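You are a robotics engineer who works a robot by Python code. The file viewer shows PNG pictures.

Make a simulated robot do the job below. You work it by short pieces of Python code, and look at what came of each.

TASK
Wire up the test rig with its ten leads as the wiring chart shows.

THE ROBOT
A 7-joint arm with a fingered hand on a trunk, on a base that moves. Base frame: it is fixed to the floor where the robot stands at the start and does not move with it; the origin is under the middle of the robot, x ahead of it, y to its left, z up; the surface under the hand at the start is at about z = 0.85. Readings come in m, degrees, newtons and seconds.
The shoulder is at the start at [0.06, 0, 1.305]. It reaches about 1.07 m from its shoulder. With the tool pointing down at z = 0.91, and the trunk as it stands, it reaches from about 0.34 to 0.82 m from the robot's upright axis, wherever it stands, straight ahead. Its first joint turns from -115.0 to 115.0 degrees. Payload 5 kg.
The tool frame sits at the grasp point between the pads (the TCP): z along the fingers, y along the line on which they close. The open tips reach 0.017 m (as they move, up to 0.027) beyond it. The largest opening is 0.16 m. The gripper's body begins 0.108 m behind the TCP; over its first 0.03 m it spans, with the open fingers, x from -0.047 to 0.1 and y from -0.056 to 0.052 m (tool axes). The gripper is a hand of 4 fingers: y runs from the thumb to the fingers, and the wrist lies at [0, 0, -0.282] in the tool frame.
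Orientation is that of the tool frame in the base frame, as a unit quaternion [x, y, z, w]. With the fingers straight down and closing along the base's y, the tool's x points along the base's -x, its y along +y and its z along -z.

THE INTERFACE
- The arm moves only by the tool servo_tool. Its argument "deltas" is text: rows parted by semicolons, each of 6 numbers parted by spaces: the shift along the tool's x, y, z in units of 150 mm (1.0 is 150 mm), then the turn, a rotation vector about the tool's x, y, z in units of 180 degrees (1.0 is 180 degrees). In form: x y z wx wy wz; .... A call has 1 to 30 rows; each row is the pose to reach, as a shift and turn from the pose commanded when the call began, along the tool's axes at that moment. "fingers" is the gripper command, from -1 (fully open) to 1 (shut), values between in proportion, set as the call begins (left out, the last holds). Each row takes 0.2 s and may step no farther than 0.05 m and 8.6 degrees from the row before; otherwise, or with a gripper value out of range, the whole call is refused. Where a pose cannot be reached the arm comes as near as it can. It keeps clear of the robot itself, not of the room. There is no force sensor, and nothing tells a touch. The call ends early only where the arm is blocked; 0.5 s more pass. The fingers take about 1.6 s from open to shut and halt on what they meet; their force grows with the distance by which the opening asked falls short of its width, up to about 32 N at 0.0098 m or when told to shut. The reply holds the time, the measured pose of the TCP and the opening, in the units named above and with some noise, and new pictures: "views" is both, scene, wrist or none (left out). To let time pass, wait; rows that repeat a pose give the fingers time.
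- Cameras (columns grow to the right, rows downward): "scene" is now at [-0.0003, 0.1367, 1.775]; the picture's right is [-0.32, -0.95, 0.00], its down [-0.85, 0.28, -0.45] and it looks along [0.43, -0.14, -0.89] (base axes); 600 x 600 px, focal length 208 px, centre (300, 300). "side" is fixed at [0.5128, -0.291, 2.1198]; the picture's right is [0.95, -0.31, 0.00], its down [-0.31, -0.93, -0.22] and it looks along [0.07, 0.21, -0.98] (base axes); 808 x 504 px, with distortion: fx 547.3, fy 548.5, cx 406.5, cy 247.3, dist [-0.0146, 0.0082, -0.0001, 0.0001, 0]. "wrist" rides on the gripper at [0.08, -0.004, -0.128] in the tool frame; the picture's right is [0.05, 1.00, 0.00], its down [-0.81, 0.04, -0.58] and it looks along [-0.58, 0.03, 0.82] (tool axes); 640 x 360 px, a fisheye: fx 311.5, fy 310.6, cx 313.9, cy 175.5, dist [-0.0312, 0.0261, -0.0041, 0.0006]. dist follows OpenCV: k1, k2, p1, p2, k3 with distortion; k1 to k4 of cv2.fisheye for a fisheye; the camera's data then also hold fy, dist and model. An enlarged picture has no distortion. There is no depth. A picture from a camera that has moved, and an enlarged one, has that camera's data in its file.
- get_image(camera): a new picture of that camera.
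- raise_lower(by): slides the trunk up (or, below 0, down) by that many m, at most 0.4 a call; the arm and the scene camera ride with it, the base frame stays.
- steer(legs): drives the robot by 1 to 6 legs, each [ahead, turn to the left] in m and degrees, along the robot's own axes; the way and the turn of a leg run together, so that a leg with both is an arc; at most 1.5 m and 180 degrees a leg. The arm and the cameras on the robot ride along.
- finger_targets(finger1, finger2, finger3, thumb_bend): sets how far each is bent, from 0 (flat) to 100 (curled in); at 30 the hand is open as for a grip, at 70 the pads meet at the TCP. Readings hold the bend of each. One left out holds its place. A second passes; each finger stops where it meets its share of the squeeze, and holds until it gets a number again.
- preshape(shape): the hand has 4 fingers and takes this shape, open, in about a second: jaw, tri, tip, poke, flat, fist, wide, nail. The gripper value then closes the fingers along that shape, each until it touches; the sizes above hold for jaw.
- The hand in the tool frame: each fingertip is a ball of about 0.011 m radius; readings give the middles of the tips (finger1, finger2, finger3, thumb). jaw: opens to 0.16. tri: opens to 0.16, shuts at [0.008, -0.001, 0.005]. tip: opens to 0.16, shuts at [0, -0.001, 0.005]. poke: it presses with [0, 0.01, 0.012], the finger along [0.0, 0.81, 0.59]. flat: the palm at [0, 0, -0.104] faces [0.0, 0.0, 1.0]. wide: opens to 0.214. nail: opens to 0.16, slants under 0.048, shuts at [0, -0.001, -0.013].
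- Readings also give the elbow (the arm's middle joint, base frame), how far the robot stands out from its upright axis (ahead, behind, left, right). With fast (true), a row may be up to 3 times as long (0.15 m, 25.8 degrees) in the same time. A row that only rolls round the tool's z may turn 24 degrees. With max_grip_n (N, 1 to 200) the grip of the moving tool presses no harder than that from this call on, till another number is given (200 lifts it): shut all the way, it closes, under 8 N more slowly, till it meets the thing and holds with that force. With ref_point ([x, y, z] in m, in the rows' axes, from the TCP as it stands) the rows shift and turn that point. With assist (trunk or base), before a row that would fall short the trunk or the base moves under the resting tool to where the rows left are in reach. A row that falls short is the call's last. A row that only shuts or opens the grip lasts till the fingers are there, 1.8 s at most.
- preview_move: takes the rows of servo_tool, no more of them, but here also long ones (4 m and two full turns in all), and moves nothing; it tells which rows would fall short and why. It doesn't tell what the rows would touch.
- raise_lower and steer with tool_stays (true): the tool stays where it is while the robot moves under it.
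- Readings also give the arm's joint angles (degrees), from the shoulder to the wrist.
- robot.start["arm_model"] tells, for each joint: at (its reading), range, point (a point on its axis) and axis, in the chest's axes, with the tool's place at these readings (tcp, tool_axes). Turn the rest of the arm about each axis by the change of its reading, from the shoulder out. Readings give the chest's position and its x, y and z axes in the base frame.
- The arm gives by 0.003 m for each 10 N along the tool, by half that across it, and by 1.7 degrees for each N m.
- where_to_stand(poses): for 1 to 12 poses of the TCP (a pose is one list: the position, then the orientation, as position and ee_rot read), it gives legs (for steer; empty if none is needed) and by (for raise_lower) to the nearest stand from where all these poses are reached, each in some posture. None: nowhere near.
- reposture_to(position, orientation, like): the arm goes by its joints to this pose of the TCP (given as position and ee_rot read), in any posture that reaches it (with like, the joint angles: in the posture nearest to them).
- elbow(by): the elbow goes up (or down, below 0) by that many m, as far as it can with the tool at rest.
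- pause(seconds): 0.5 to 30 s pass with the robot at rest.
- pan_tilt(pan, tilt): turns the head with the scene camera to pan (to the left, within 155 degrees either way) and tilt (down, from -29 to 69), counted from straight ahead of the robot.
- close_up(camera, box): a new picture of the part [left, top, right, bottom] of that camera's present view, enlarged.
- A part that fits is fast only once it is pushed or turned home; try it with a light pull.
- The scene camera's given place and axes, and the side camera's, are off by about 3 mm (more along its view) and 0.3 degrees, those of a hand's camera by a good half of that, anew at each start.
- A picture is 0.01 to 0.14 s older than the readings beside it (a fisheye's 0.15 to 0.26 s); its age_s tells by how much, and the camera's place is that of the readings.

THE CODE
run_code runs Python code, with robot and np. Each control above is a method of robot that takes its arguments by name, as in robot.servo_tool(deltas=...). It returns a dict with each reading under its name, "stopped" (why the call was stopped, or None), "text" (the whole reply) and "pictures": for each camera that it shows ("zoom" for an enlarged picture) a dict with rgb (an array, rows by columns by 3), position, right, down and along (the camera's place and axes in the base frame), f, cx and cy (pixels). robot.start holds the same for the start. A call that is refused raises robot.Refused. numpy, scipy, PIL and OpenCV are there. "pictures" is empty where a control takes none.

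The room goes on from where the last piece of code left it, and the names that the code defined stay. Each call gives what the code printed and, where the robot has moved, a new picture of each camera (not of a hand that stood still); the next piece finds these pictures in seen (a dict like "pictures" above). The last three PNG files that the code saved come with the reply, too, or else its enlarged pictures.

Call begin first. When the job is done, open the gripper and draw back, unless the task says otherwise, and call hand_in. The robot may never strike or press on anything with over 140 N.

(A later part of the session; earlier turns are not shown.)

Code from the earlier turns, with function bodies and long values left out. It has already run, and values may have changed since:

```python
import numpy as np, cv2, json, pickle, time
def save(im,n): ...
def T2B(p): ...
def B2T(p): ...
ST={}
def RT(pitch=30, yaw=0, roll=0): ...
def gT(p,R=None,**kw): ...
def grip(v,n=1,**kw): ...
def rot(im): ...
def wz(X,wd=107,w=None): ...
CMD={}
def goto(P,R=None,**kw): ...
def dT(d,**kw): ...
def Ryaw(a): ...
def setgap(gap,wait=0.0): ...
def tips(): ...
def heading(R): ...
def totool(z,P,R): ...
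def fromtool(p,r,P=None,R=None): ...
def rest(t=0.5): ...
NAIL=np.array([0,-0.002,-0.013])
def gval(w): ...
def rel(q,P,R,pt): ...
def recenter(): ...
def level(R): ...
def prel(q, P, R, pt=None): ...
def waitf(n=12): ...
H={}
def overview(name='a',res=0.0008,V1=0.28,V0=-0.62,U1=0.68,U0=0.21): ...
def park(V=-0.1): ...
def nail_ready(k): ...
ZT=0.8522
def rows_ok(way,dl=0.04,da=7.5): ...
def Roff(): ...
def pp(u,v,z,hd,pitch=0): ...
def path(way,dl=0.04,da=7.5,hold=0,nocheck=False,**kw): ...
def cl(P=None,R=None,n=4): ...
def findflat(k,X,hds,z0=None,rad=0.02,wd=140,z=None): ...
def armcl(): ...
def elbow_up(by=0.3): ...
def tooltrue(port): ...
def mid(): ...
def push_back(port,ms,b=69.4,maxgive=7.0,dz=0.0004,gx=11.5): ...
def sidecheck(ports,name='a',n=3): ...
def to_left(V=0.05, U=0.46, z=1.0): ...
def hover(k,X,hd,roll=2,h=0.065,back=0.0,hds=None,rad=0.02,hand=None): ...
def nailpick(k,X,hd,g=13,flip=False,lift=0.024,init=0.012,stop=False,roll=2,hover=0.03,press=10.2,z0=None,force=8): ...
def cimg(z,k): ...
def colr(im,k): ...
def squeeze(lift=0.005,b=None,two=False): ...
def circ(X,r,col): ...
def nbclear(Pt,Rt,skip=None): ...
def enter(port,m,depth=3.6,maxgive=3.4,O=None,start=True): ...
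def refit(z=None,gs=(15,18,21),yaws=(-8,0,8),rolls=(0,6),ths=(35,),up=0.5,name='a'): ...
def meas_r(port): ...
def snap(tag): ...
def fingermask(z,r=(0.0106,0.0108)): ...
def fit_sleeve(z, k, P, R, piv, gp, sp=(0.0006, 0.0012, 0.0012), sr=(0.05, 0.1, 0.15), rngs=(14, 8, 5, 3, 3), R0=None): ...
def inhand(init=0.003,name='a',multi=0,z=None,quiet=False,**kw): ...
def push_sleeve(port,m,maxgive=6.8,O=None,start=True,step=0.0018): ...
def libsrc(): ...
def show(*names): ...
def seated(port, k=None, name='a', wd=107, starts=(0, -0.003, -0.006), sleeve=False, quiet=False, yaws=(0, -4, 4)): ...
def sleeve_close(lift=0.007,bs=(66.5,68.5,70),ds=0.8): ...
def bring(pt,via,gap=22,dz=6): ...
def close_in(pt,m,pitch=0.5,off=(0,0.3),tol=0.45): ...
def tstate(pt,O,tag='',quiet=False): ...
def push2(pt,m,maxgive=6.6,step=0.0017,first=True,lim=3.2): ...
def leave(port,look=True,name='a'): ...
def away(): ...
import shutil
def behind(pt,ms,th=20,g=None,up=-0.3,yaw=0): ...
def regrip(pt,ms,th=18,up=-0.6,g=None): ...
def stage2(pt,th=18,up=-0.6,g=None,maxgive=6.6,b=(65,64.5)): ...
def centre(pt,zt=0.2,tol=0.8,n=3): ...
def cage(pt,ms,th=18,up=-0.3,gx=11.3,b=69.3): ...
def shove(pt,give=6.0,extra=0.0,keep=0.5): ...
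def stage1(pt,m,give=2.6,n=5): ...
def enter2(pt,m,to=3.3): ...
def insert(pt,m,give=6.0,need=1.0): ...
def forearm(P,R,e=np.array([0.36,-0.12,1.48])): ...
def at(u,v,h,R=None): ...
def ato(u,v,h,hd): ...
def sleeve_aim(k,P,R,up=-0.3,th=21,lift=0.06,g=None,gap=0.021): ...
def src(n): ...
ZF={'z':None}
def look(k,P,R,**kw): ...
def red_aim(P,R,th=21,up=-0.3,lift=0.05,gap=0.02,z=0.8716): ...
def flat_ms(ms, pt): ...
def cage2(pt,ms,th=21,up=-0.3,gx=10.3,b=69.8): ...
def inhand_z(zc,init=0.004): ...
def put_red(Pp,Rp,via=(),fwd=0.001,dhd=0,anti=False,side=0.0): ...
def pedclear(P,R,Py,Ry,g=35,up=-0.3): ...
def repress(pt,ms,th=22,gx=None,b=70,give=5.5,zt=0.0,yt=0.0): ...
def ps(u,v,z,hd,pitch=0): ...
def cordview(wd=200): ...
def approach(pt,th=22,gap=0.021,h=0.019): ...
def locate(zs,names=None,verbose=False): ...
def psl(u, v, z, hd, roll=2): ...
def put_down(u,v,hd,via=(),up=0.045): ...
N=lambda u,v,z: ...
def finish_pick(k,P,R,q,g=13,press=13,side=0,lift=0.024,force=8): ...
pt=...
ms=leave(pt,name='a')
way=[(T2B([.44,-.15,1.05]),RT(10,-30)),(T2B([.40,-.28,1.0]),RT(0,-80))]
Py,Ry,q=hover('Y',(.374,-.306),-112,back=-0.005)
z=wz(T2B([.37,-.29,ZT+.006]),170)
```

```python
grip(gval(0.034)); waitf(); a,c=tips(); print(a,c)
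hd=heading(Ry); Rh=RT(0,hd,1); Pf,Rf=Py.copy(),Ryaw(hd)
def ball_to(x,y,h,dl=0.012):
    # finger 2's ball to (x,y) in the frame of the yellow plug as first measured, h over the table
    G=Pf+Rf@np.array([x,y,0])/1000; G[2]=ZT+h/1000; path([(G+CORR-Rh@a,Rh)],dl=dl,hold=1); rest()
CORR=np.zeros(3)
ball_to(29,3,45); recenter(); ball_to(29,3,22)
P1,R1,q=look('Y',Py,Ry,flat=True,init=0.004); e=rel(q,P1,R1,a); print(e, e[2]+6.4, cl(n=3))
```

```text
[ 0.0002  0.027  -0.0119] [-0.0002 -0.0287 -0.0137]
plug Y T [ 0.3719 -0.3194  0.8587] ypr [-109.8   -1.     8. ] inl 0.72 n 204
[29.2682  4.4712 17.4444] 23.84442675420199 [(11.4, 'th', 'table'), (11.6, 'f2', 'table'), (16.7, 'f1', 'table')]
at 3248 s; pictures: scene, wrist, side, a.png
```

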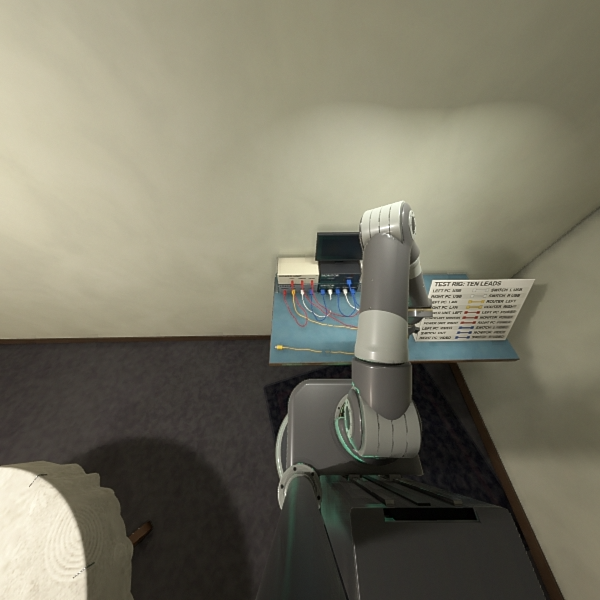

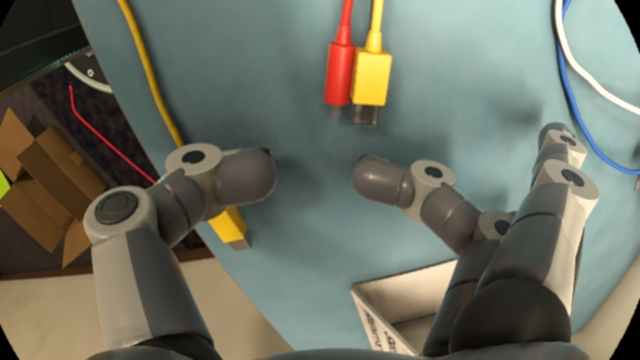

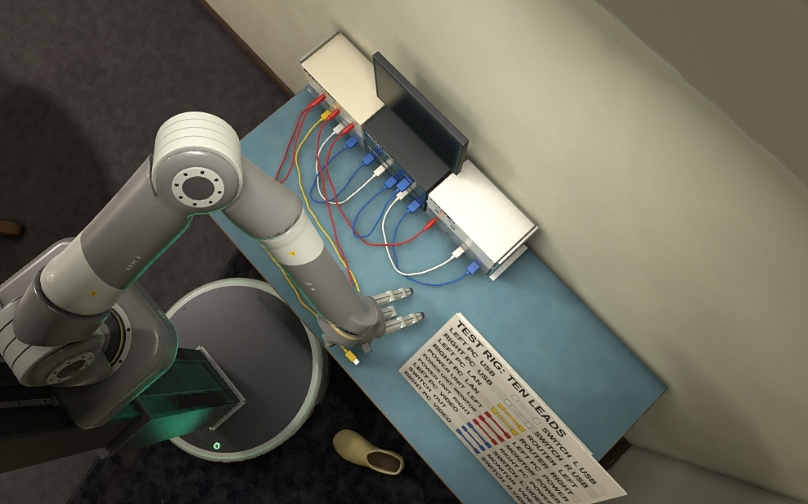

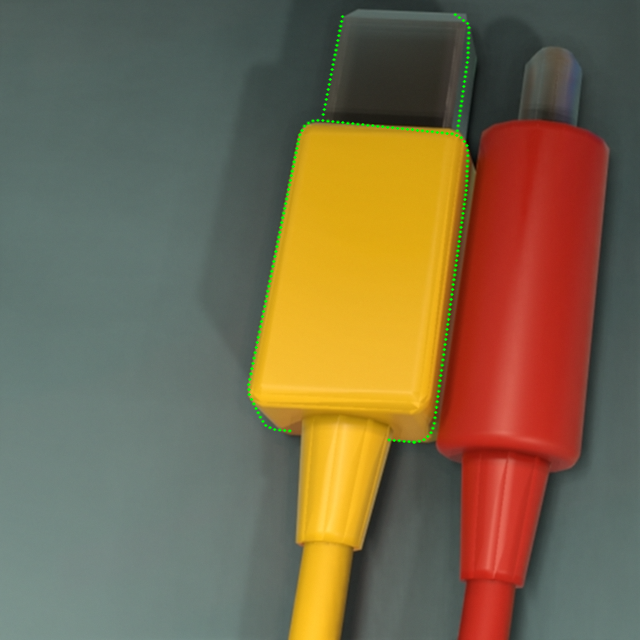

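```python
def snapw(): return cv2.resize(rot(wz(Pf+Rf@np.array([-0.025,-0.012,0]),220)['rgb']),(480,480),interpolation=cv2.INTER_AREA)
ball_to(28,3,13.5); ims=[]
ball_to(10,3,13.5,dl=0.005); ims.append(snapw())
ball_to(-7,3,13.5,dl=0.005); ims.append(snapw())
save(np.hstack(ims),'a')
```

```text
at 3253 s; pictures: scene, wrist, side, a.png
```

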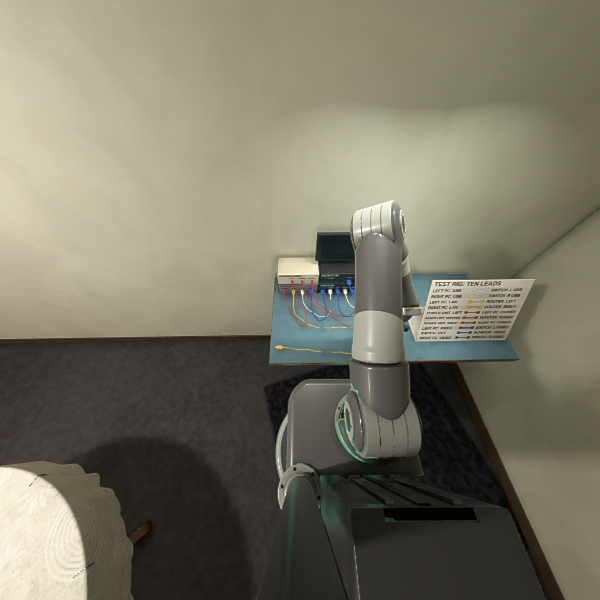

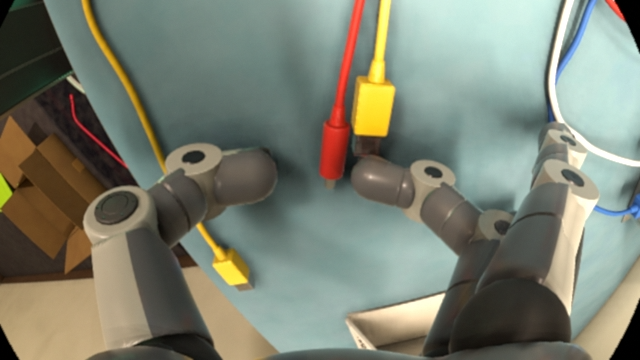

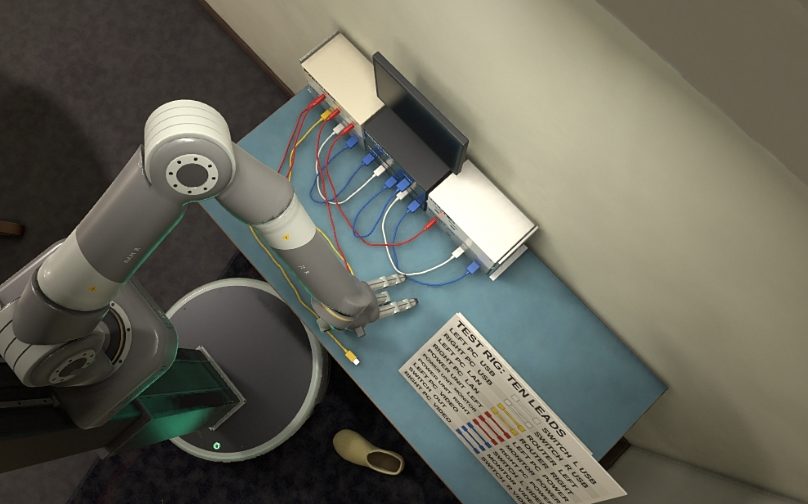

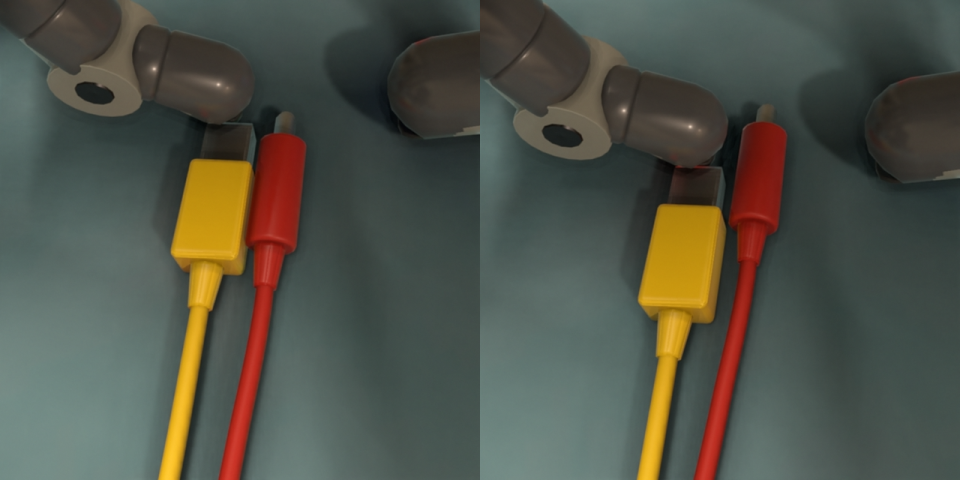

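```python
ball_to(-13,3,13.5,dl=0.005); ball_to(-11,3,15,dl=0.005)
grip(gval(0.022)); waitf(); rest(); recenter()
C=B2T(Pf+Rf@np.array([-0.013,-0.018,0])); P,R,q=findflat('R',C,[hd-3],rad=0.012,wd=115); print(rel(q,P,R,NAIL))
if q['inl']>0.7: ok=finish_pick('R',P,R,q,g=12.5,press=12.5); print(ok)
```

```text
found R [ 0.3561 -0.3164  0.8572] [-109.4    3.5    0.1] inl 0.77
[-11.6306  -8.6592  13.3564]
[-11.6   0.4   6.8] h 12.8 inl 0.85
   in hand [-12.1   1.6  -9.5] [0.1 2.9 1.1] inl 0.76 sc 102 T [ 0.3558 -0.3156  0.881 ] [-109.     2.9    0. ]
gap 26.9 [6.0, 74.0, 7.0, 59.0]
True
at 3265 s; pictures: scene, wrist, side, a.png
```

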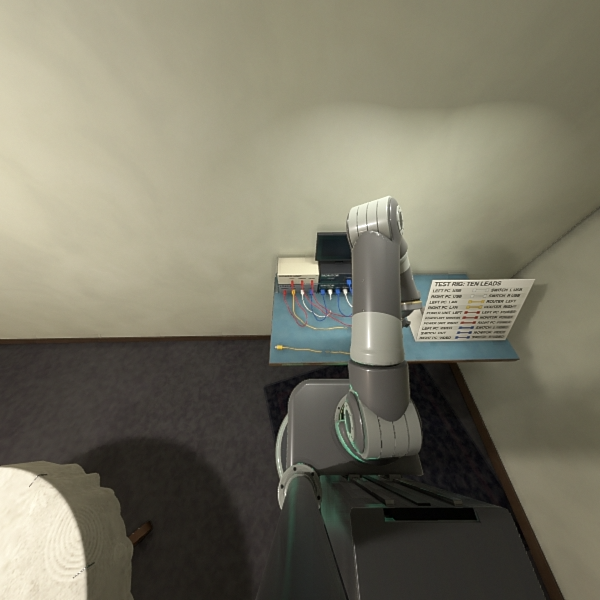

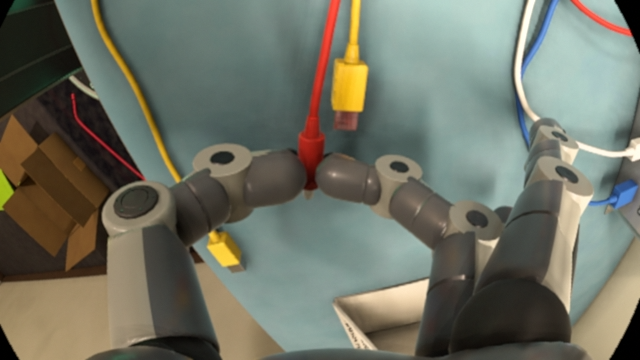

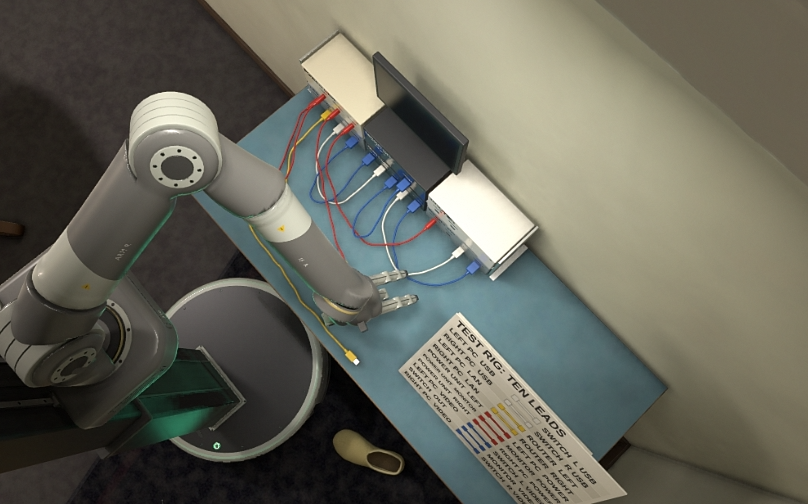

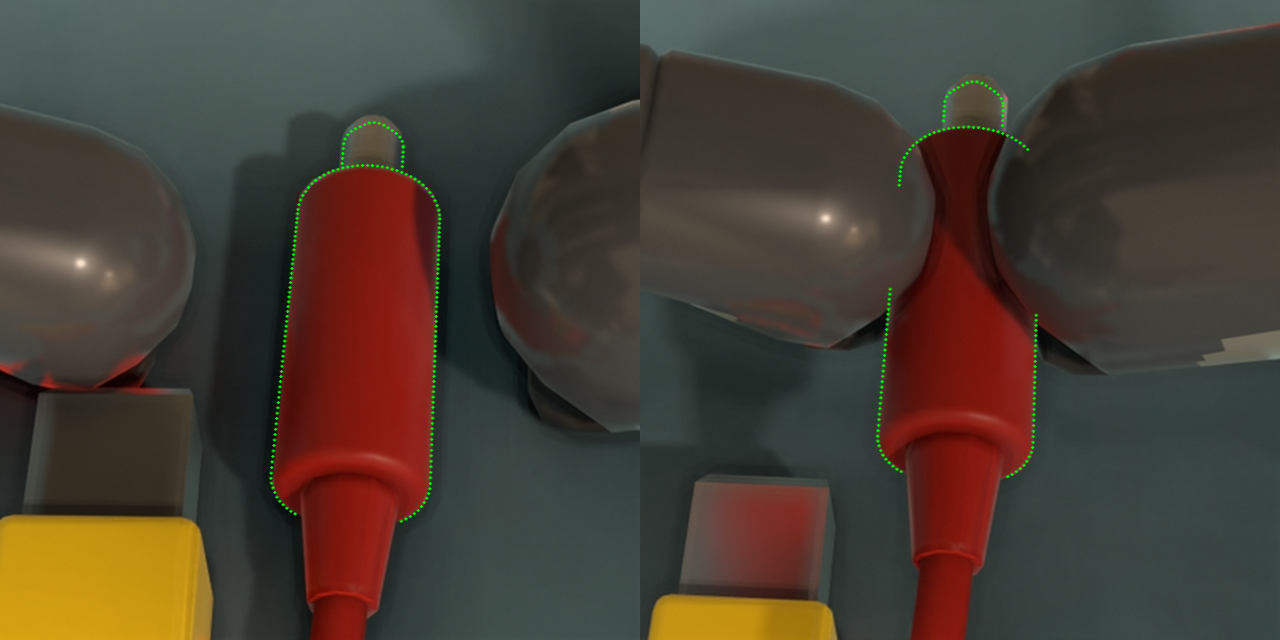

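```python
C=B2T(Pf+Rf@np.array([-0.05,0,0])); Py,Ry,q=findflat('Y',C,[hd],rad=0.012); shutil.copy('a.png','b.png')
E=B2T(Py-Ryaw(heading(Ry))[:,0]*0.062); print(E)
P,R=put_red(Py,Ry,via=[psl(E[0]-0.008,E[1]-0.02,.892,-111),psl(E[0],E[1],.888,-112)],fwd=-0.003,dhd=-2)
```

```text
found Y [ 0.3831 -0.2896  0.8603] [-109.3    0.8   -0.9] inl 0.99
[ 0.4036 -0.2311  0.8603]
   in hand [-12.3   1.8  -9.1] [0.2 2.9 1.9] inl 0.69 sc 97 T [ 0.3934 -0.2676  0.8884] [-111.9    2.9    0. ]
  in hand [-12.8  -2.5  -3.7] shift [ 0.1 -0.  -0.2] T [ 0.383  -0.2898  0.8815] inl 0.74
  in hand [-12.7  -2.5  -3.6] shift [-0.2  0.   0.3] T [ 0.3826 -0.2895  0.8722] inl 0.74
found R [ 0.387  -0.2937  0.8691] [-103.2    2.9    0.2] inl 0.86
moved [ 1.7  5.4 -0.2] 8.2
at 3275 s; pictures: scene, wrist, side, b.png, a.png
```

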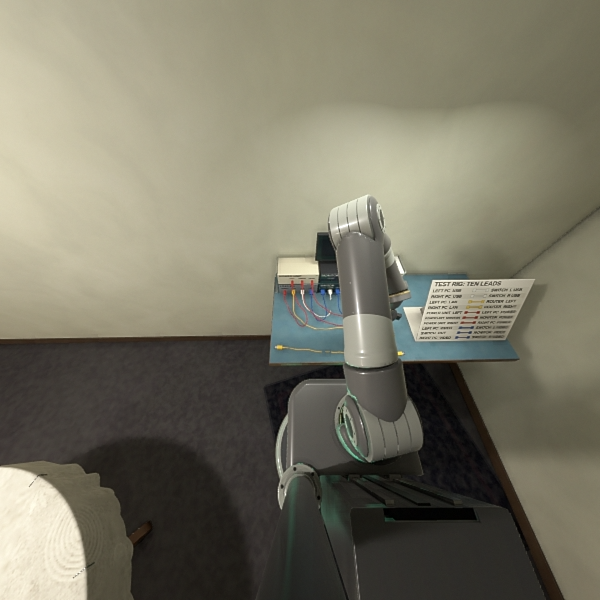

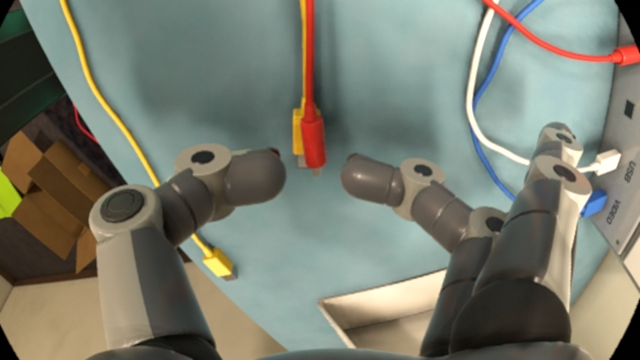

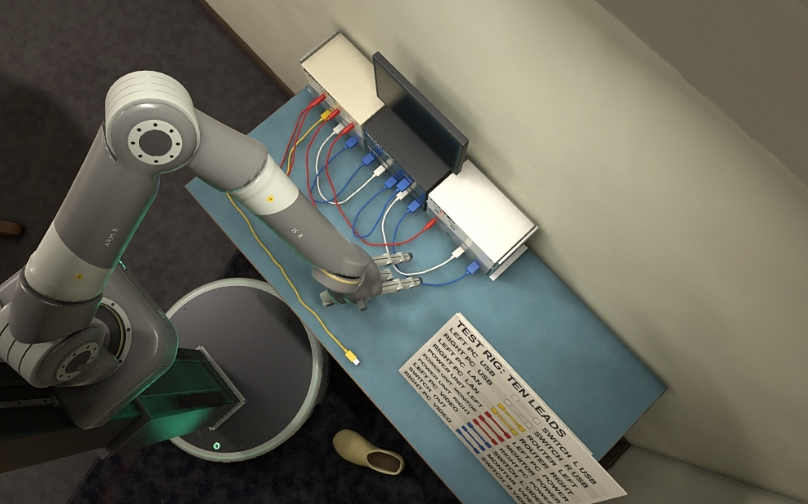

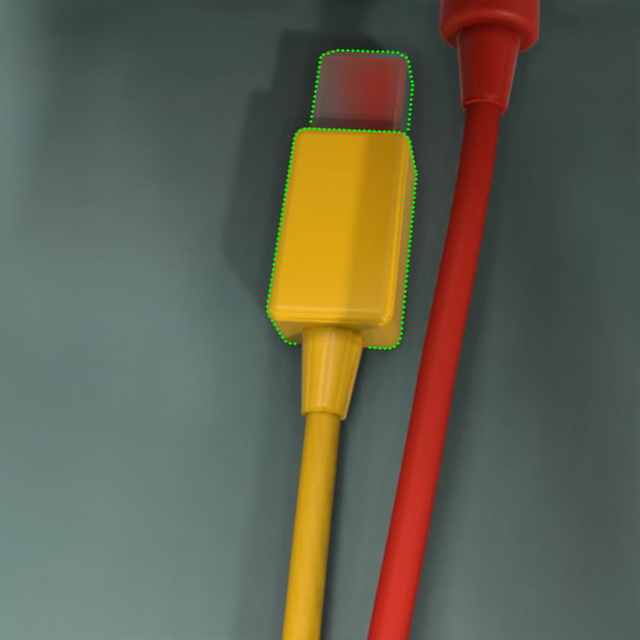

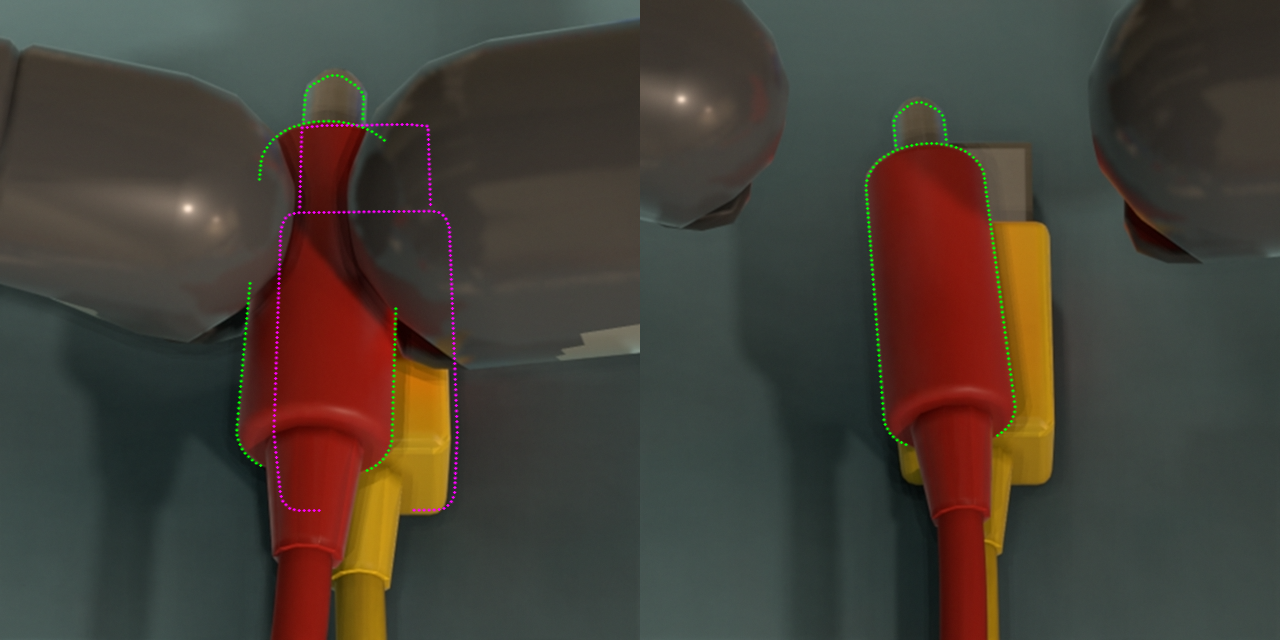

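```python
print(pedclear(P,R,Py,Ry)); red_aim(P,R,lift=0.04,th=22,up=0.2); print(armcl(),ST['joint angles'])
```

```text
[[np.float64(9.9), np.float64(7.6), np.float64(5.6), np.float64(4.0)], [np.float64(5.5), np.float64(3.6), np.float64(2.0), np.float64(1.0)]]
hand [0.0, 65.0, 100.0, 65.0] (array([0.0001, 0.0211, 0.0074]), array([-0.0001, -0.0236,  0.0036]))
plug R T [ 0.3887 -0.2951  0.869 ] ypr [-103.1   -0.1    0. ] inl 0.87 n 171
    pinned by [0.6 3.  2.6]
plug R T [ 0.3874 -0.2949  0.8693] ypr [-103.    -0.5   -0. ] inl 0.86 n 160
    pinned by [0.7 3.3 2.4]
plug R T [ 0.3871 -0.2965  0.8694] ypr [-103.1   -1.5    0. ] inl 0.81 n 149
    pinned by [0.8 3.9 2.6]
(array([-34.931 ,  -0.5345,   2.0838]), array([ 0.2, 20.8,  0.1])) [(6.7, 'f2', 'table'), (9.1, 'th', 'table'), (16.9, 'f1', 'table')]
plug R T [ 0.3876 -0.2954  0.87  ] ypr [-103.2   -1.8    0. ] inl 0.81 n 145
    pinned by [0.6 3.2 2.1]
(array([-36.1579,  -0.539 ,   1.8261]), array([ 0.2, 20.6,  0.2])) [ 0.4523 -0.0914  1.6694]
plug R T [ 0.3864 -0.2969  0.8689] ypr [-103.1   -1.6   -0. ] inl 0.82 n 145
    pinned by [1.  4.9 3.1]
(array([-33.3946,   0.8013,  -2.1159]), array([ 0.2, 20.8,  0. ])) [ 0.7094  0.4296 -0.1445]
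('elbow', [0.31, 0.1, 1.41], 'chart', 267, 'mon', 208) [-33.8, 66.6, -47.9, 118.5, -111.9, -29.3, 146.9]
at 3291 s; pictures: scene, wrist, side, a.png
```

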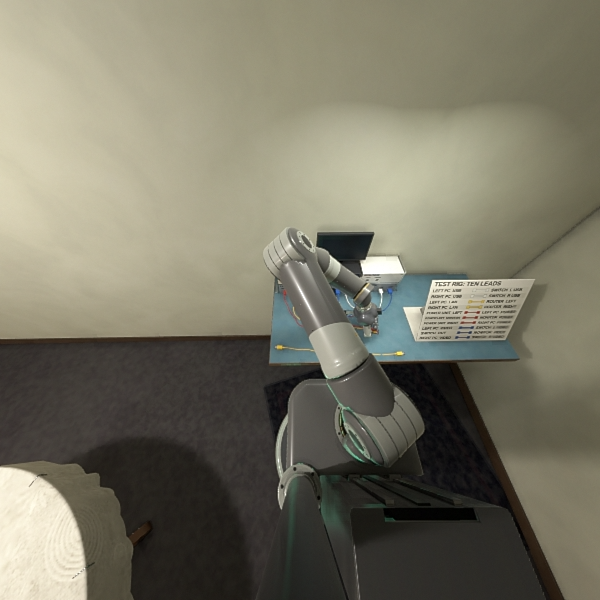

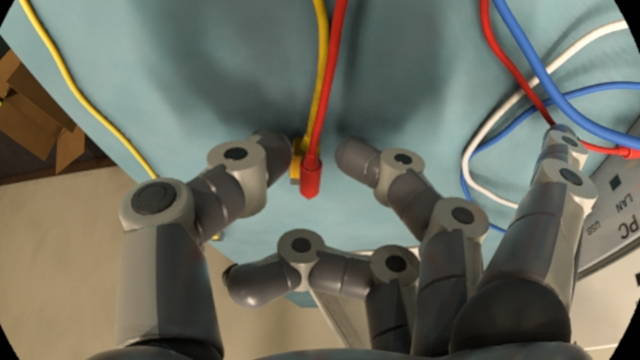

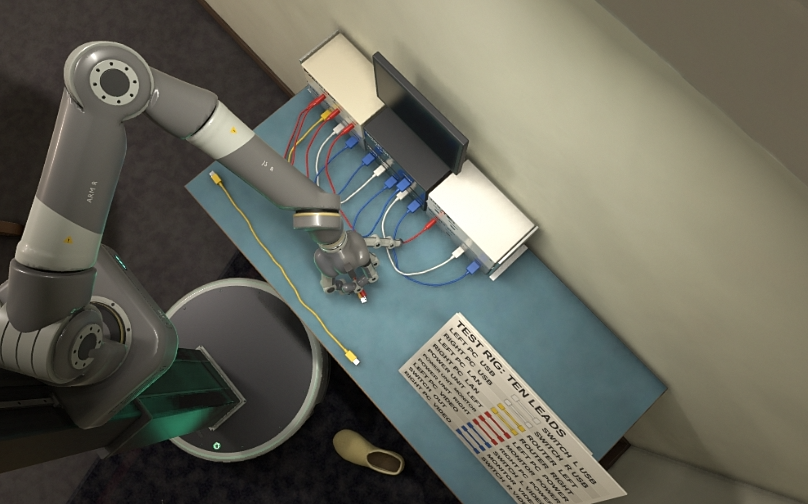

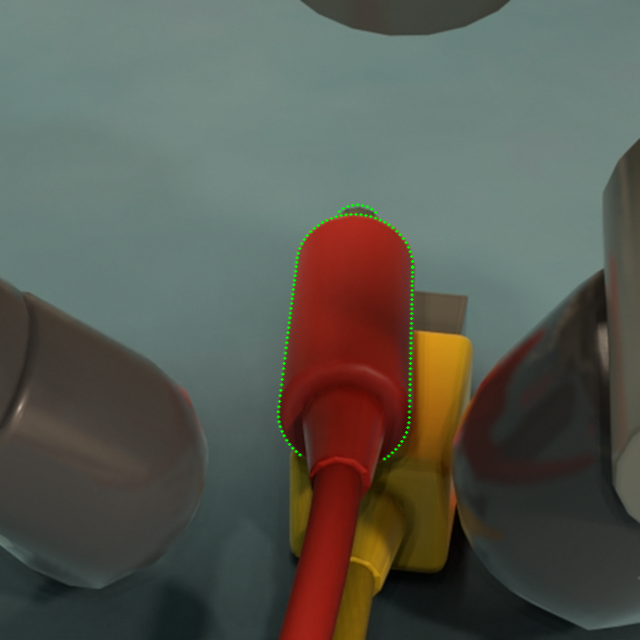

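```python
d=np.array([0,0,0.0015]); goto(CMD['P']+d,CMD['R'],hold=1); rest()
ZF['z']=0.8708; P,R=fromtool(H['pt'],H['rt']); P,R,q=look('R',P-d,R,init=0.003); ZF['z']=None; R=level(R); print(prel(q,P,R)); H['pt'],H['rt']=totool(q['z'],P,R); H['im0']=q['im']
e=prel(q,P,R)[0]
if abs(e[2]-0.2)<1.2 and -36.6<e[0]<-33: q=sleeve_close(ds=.7)
```

```text
plug R T [ 0.3872 -0.2968  0.8708] ypr [-103.1   -1.     0.2] inl 0.82 n 146
    pinned by [0.1 0.4 0.3]
(array([-36.3238,   1.1257,   1.7449]), array([ 0.2, 21.3,  0.2]))
at 3293 s; pictures: scene, wrist, side, a.png
```

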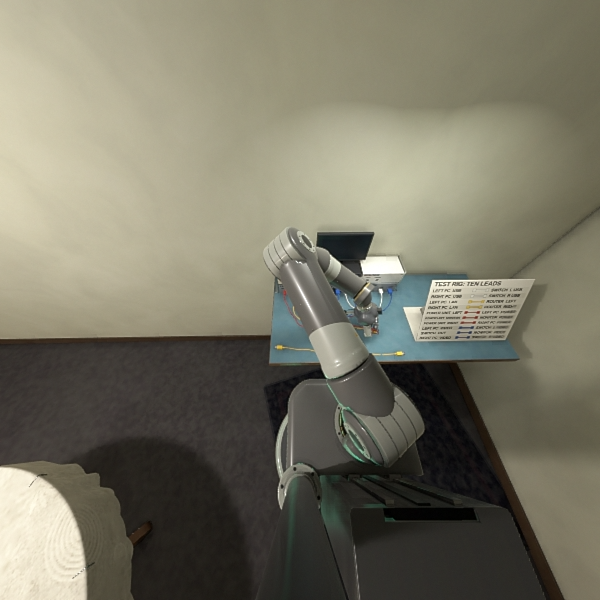

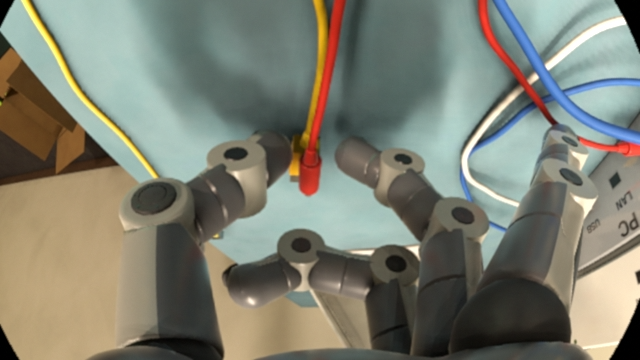

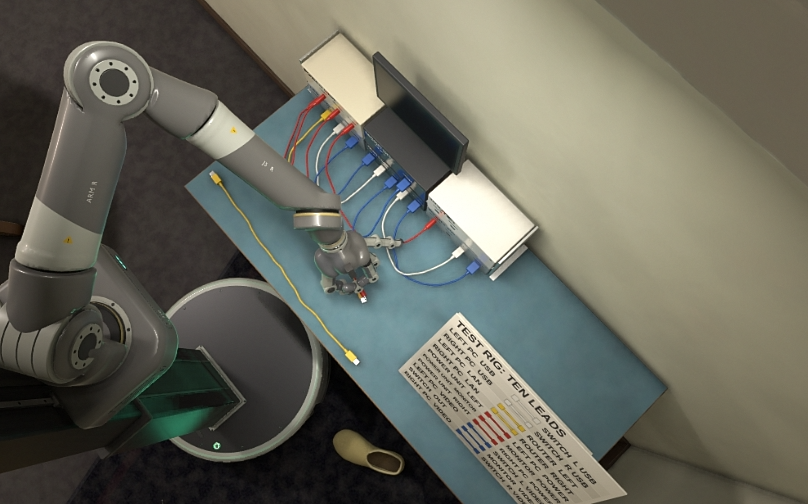

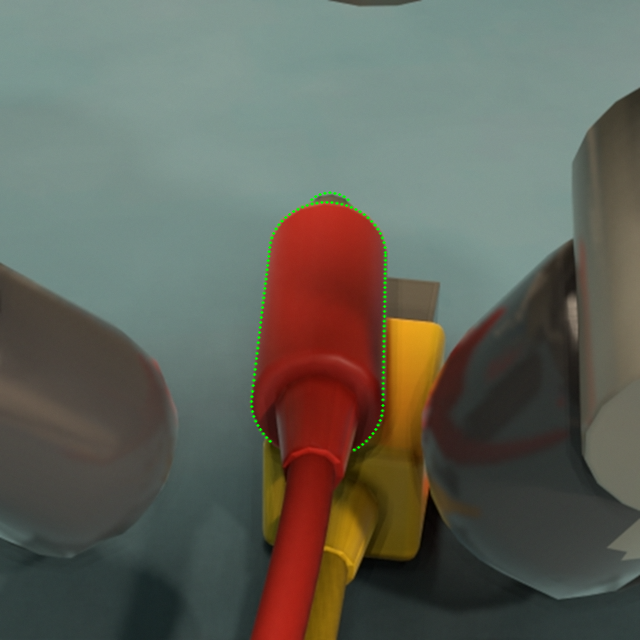

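```python
d=Ryaw(-103)@np.array([0.0007,-0.0006,-0.0008]); goto(CMD['P']+d,CMD['R'],hold=1); rest()
ZF['z']=0.8712; P,R,q=look('R',P,R,init=0.003); ZF['z']=None; R=level(R); print(prel(q,P,R)); H['pt'],H['rt']=totool(q['z'],P,R); H['im0']=q['im']
q=sleeve_close(ds=.7)
```

```text
plug R T [ 0.3881 -0.2954  0.8701] ypr [-103.1   -1.1   -0. ] inl 0.83 n 147
    pinned by [0.4 2.  1.3]
(array([-34.679 ,   0.2118,   0.5854]), array([ 0.2, 21.2,  0.2]))
d 25.3 25.3 [-0.3 10.9  5.7] [  0.9 -14.3   4.1]
   in hand [-35.7   0.4  -0.7] [ 0.7 22.1  0.2] inl 0.94 sc 192 n 167 T [ 0.3883 -0.2956  0.8795] [-103.7   -0.3    0. ]
at 3300 s; pictures: scene, wrist, side, a.png
```

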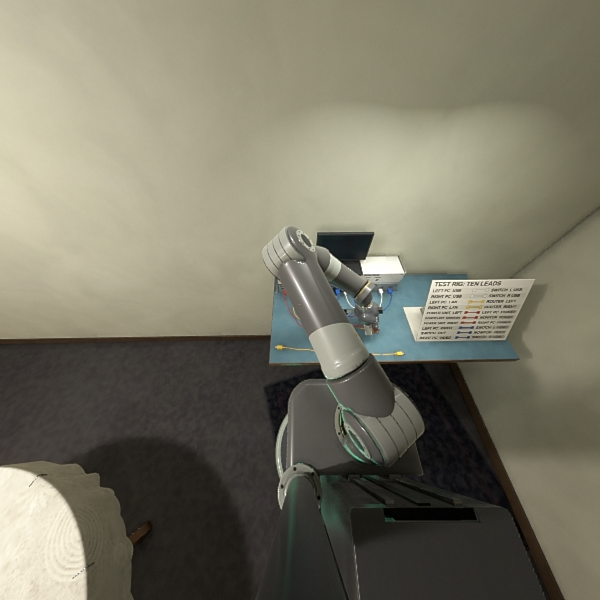

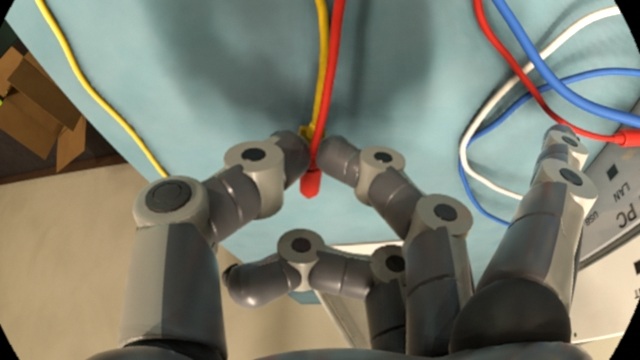

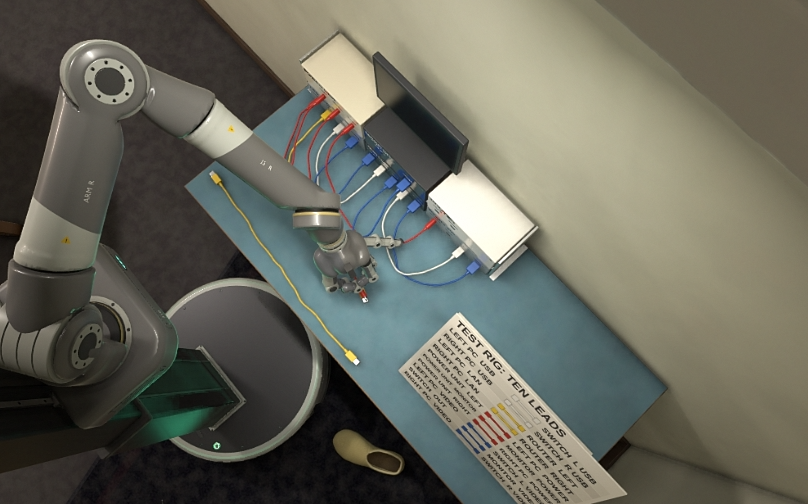

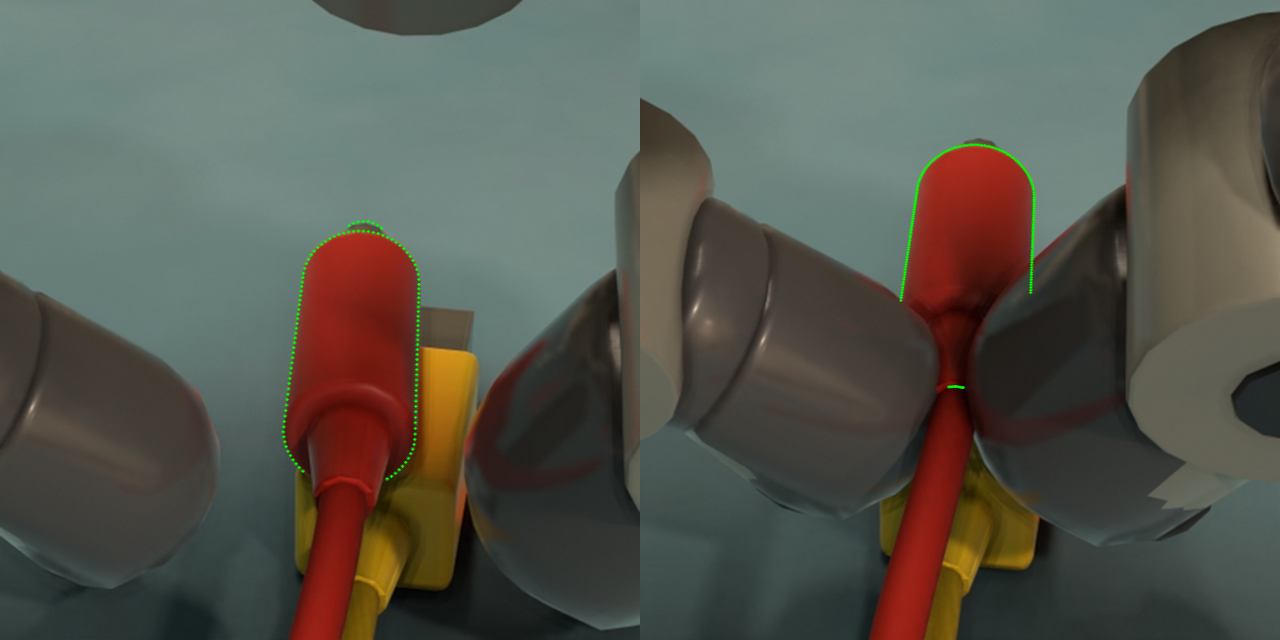

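```python
pt='MON_POWER'
m=bring(pt,[pp(.385,-.29,.93,-103),pp(.39,-.24,.995,-85),pp(.44,-.15,1.01,-50),pp(.50,-.095,1.0,-15),pp(.56,-.085,.978,-2)])
```

```text
('elbow', [0.26, -0.07, 1.56], 'chart', 343, 'mon', 174)
MON_POWER tip [-18.4  -0.4   8. ] sh [-27.4  -0.4   7.7] ypr [-0.3 -2.   0.1] | hand [-35.6   0.2   0.3] [ 1.  20.1  0. ] inl 1.00 n 40 e 2.5
at 3306 s; pictures: scene, wrist, side, a.png
```

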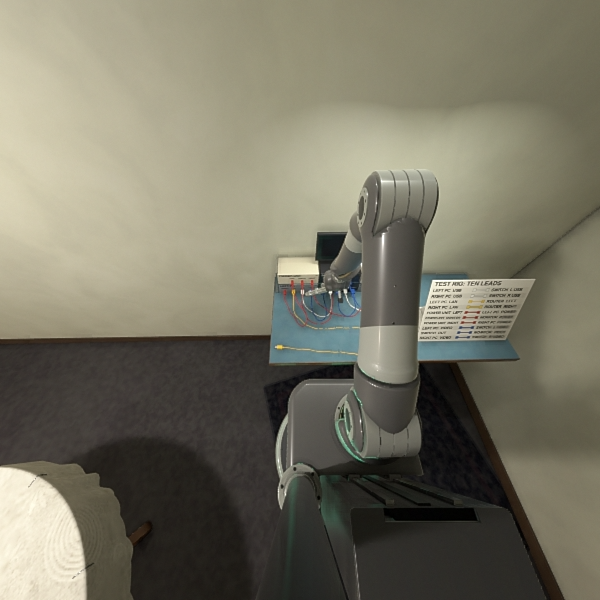

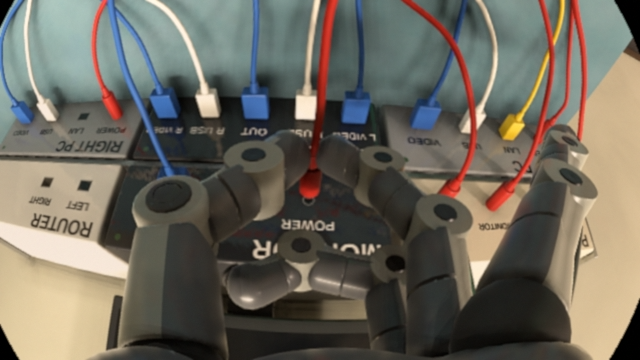

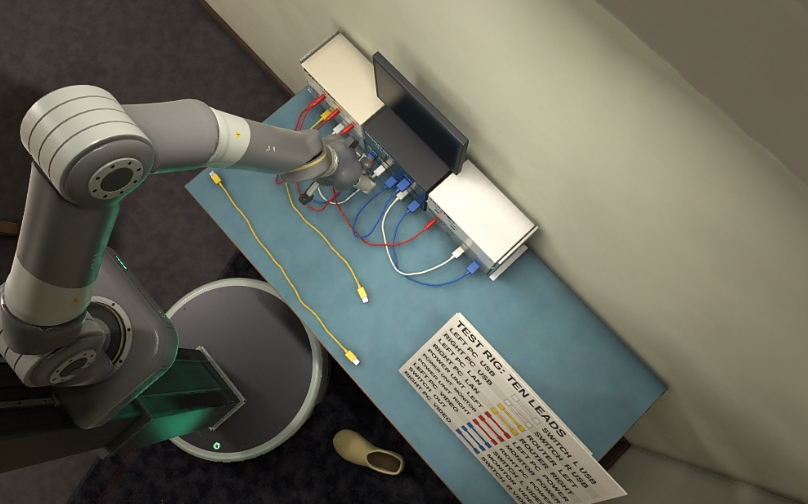

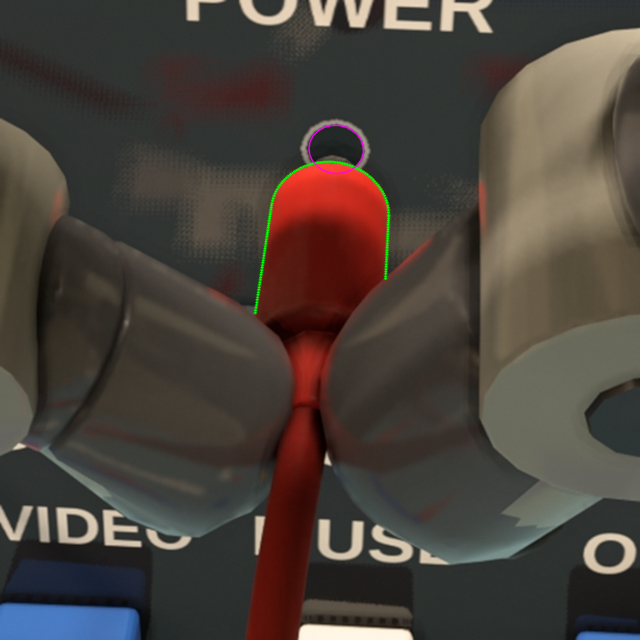

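```python
m=close_in(pt,m,pitch=0,off=(0,0.2)); shutil.copy('a.png','b.png'); print(cl(n=2))
ok=insert(pt,m); print(ok)
```

```text
MON_POWER tip [-9.   0.9  0.9] sh [-18.    0.9   0.9] ypr [-0.   0.5  0. ] | hand [-35.5   0.3  -0.1] [ 0.9 20.8  0.1] inl 1.00 n 39 e 2.5
lineup 3 [[-5.8, 0.1, 0.2], [-3.9, -0.2, -0.0], [-2.8, -0.1, -0.1]] [-0.1 -0.1 -0. ]
[(np.float64(39.5), 'f1', 'PU_MON'), (np.float64(44.7), 'f1', 'PU_RIGHT'), (np.float64(47.8), 'th', 'MON_VIDEO')]
[(23.7, 'f3', 'rig'), (36.7, 'th', 'rig')]
start pinch [-47.3   0.2  -0. ] mid [-47.4  -0.7   0.9] give [-0.1 -0.1 -0.1] tips [9.8 5.6] [-13.7   2.5]
entered pinch [-42.   -0.2  -0.6] mid [-42.1  -1.2   0.3] give [-0.7 -0.5 -0.7] tips [9.8 5.6] [-13.7   2.5]
depth 2.6
before pinch [-42.   -0.3  -0.6] mid [-42.1  -1.2   0.3] give [-0.7 -0.5 -0.7] tips [9.8 5.6] [-13.7   2.5]
after 12.1 pinch [-35.1  -0.2  -0.7] mid [-35.5  -1.5   0.7] give [ 0.7 -0.4 -0.8] tips [9.8 5.5] [-14.4   1.5]
True
at 3313 s; pictures: scene, wrist, side, b.png, a.png
```

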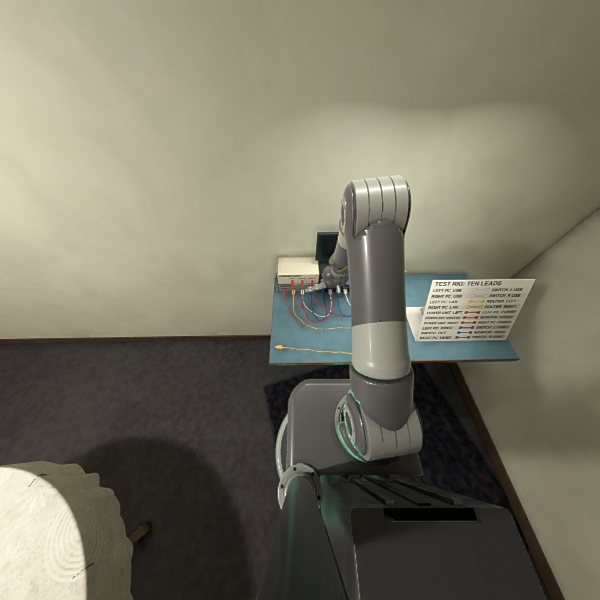

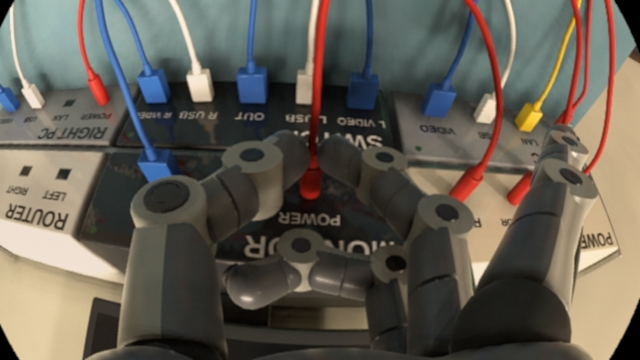

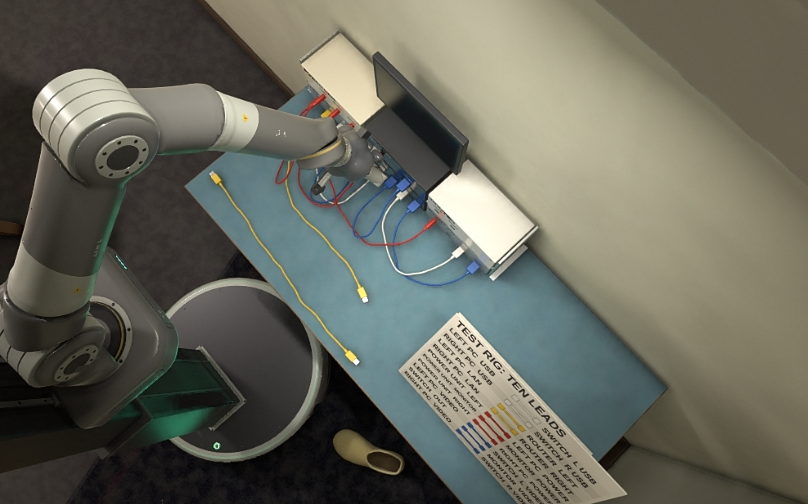

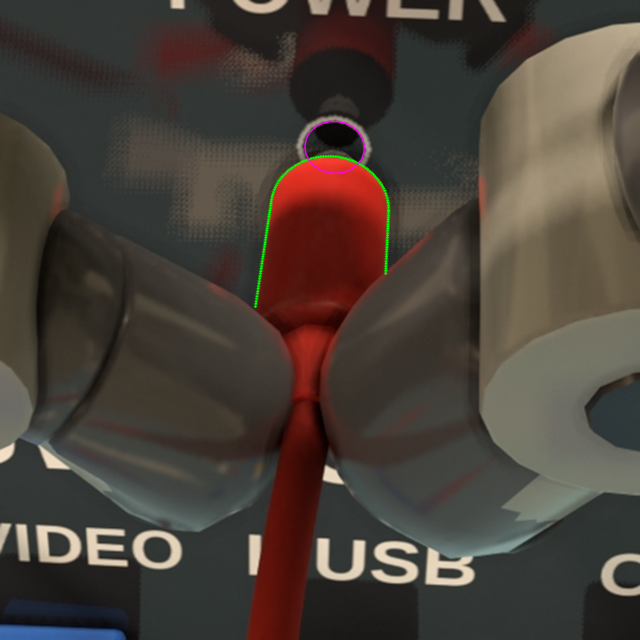

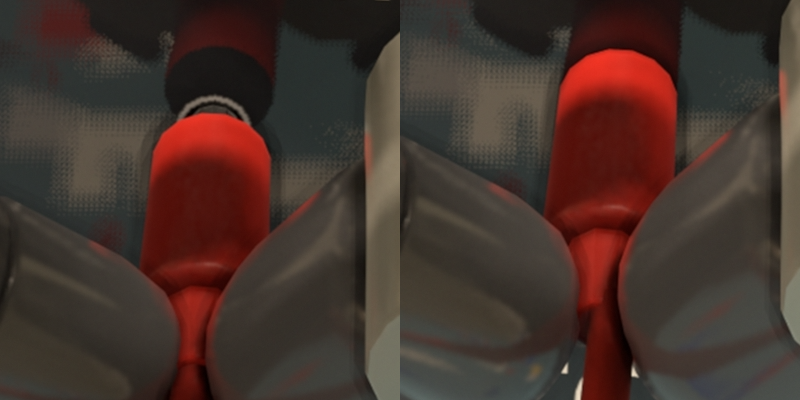

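```python
ms=leave(pt,name='a'); away(); dT([-0.05,0,0.03]); gT([.46,.15,1.08],RT(20,0)); park(); rest(); overview('b'); sidecheck(['PU_MON','MON_POWER','SW_LUSB','MON_VIDEO'],'c')
```

```text
MON_POWER shoulder [ 0.2 -0.  -0. ] [ 1.6 -0.4 -0. ] hand [-38.5   1.1  16.7  -0.7  20.1  -0.3] inl 0.91
at 3324 s; pictures: scene, wrist, side, a.png, b.png, c.png
```

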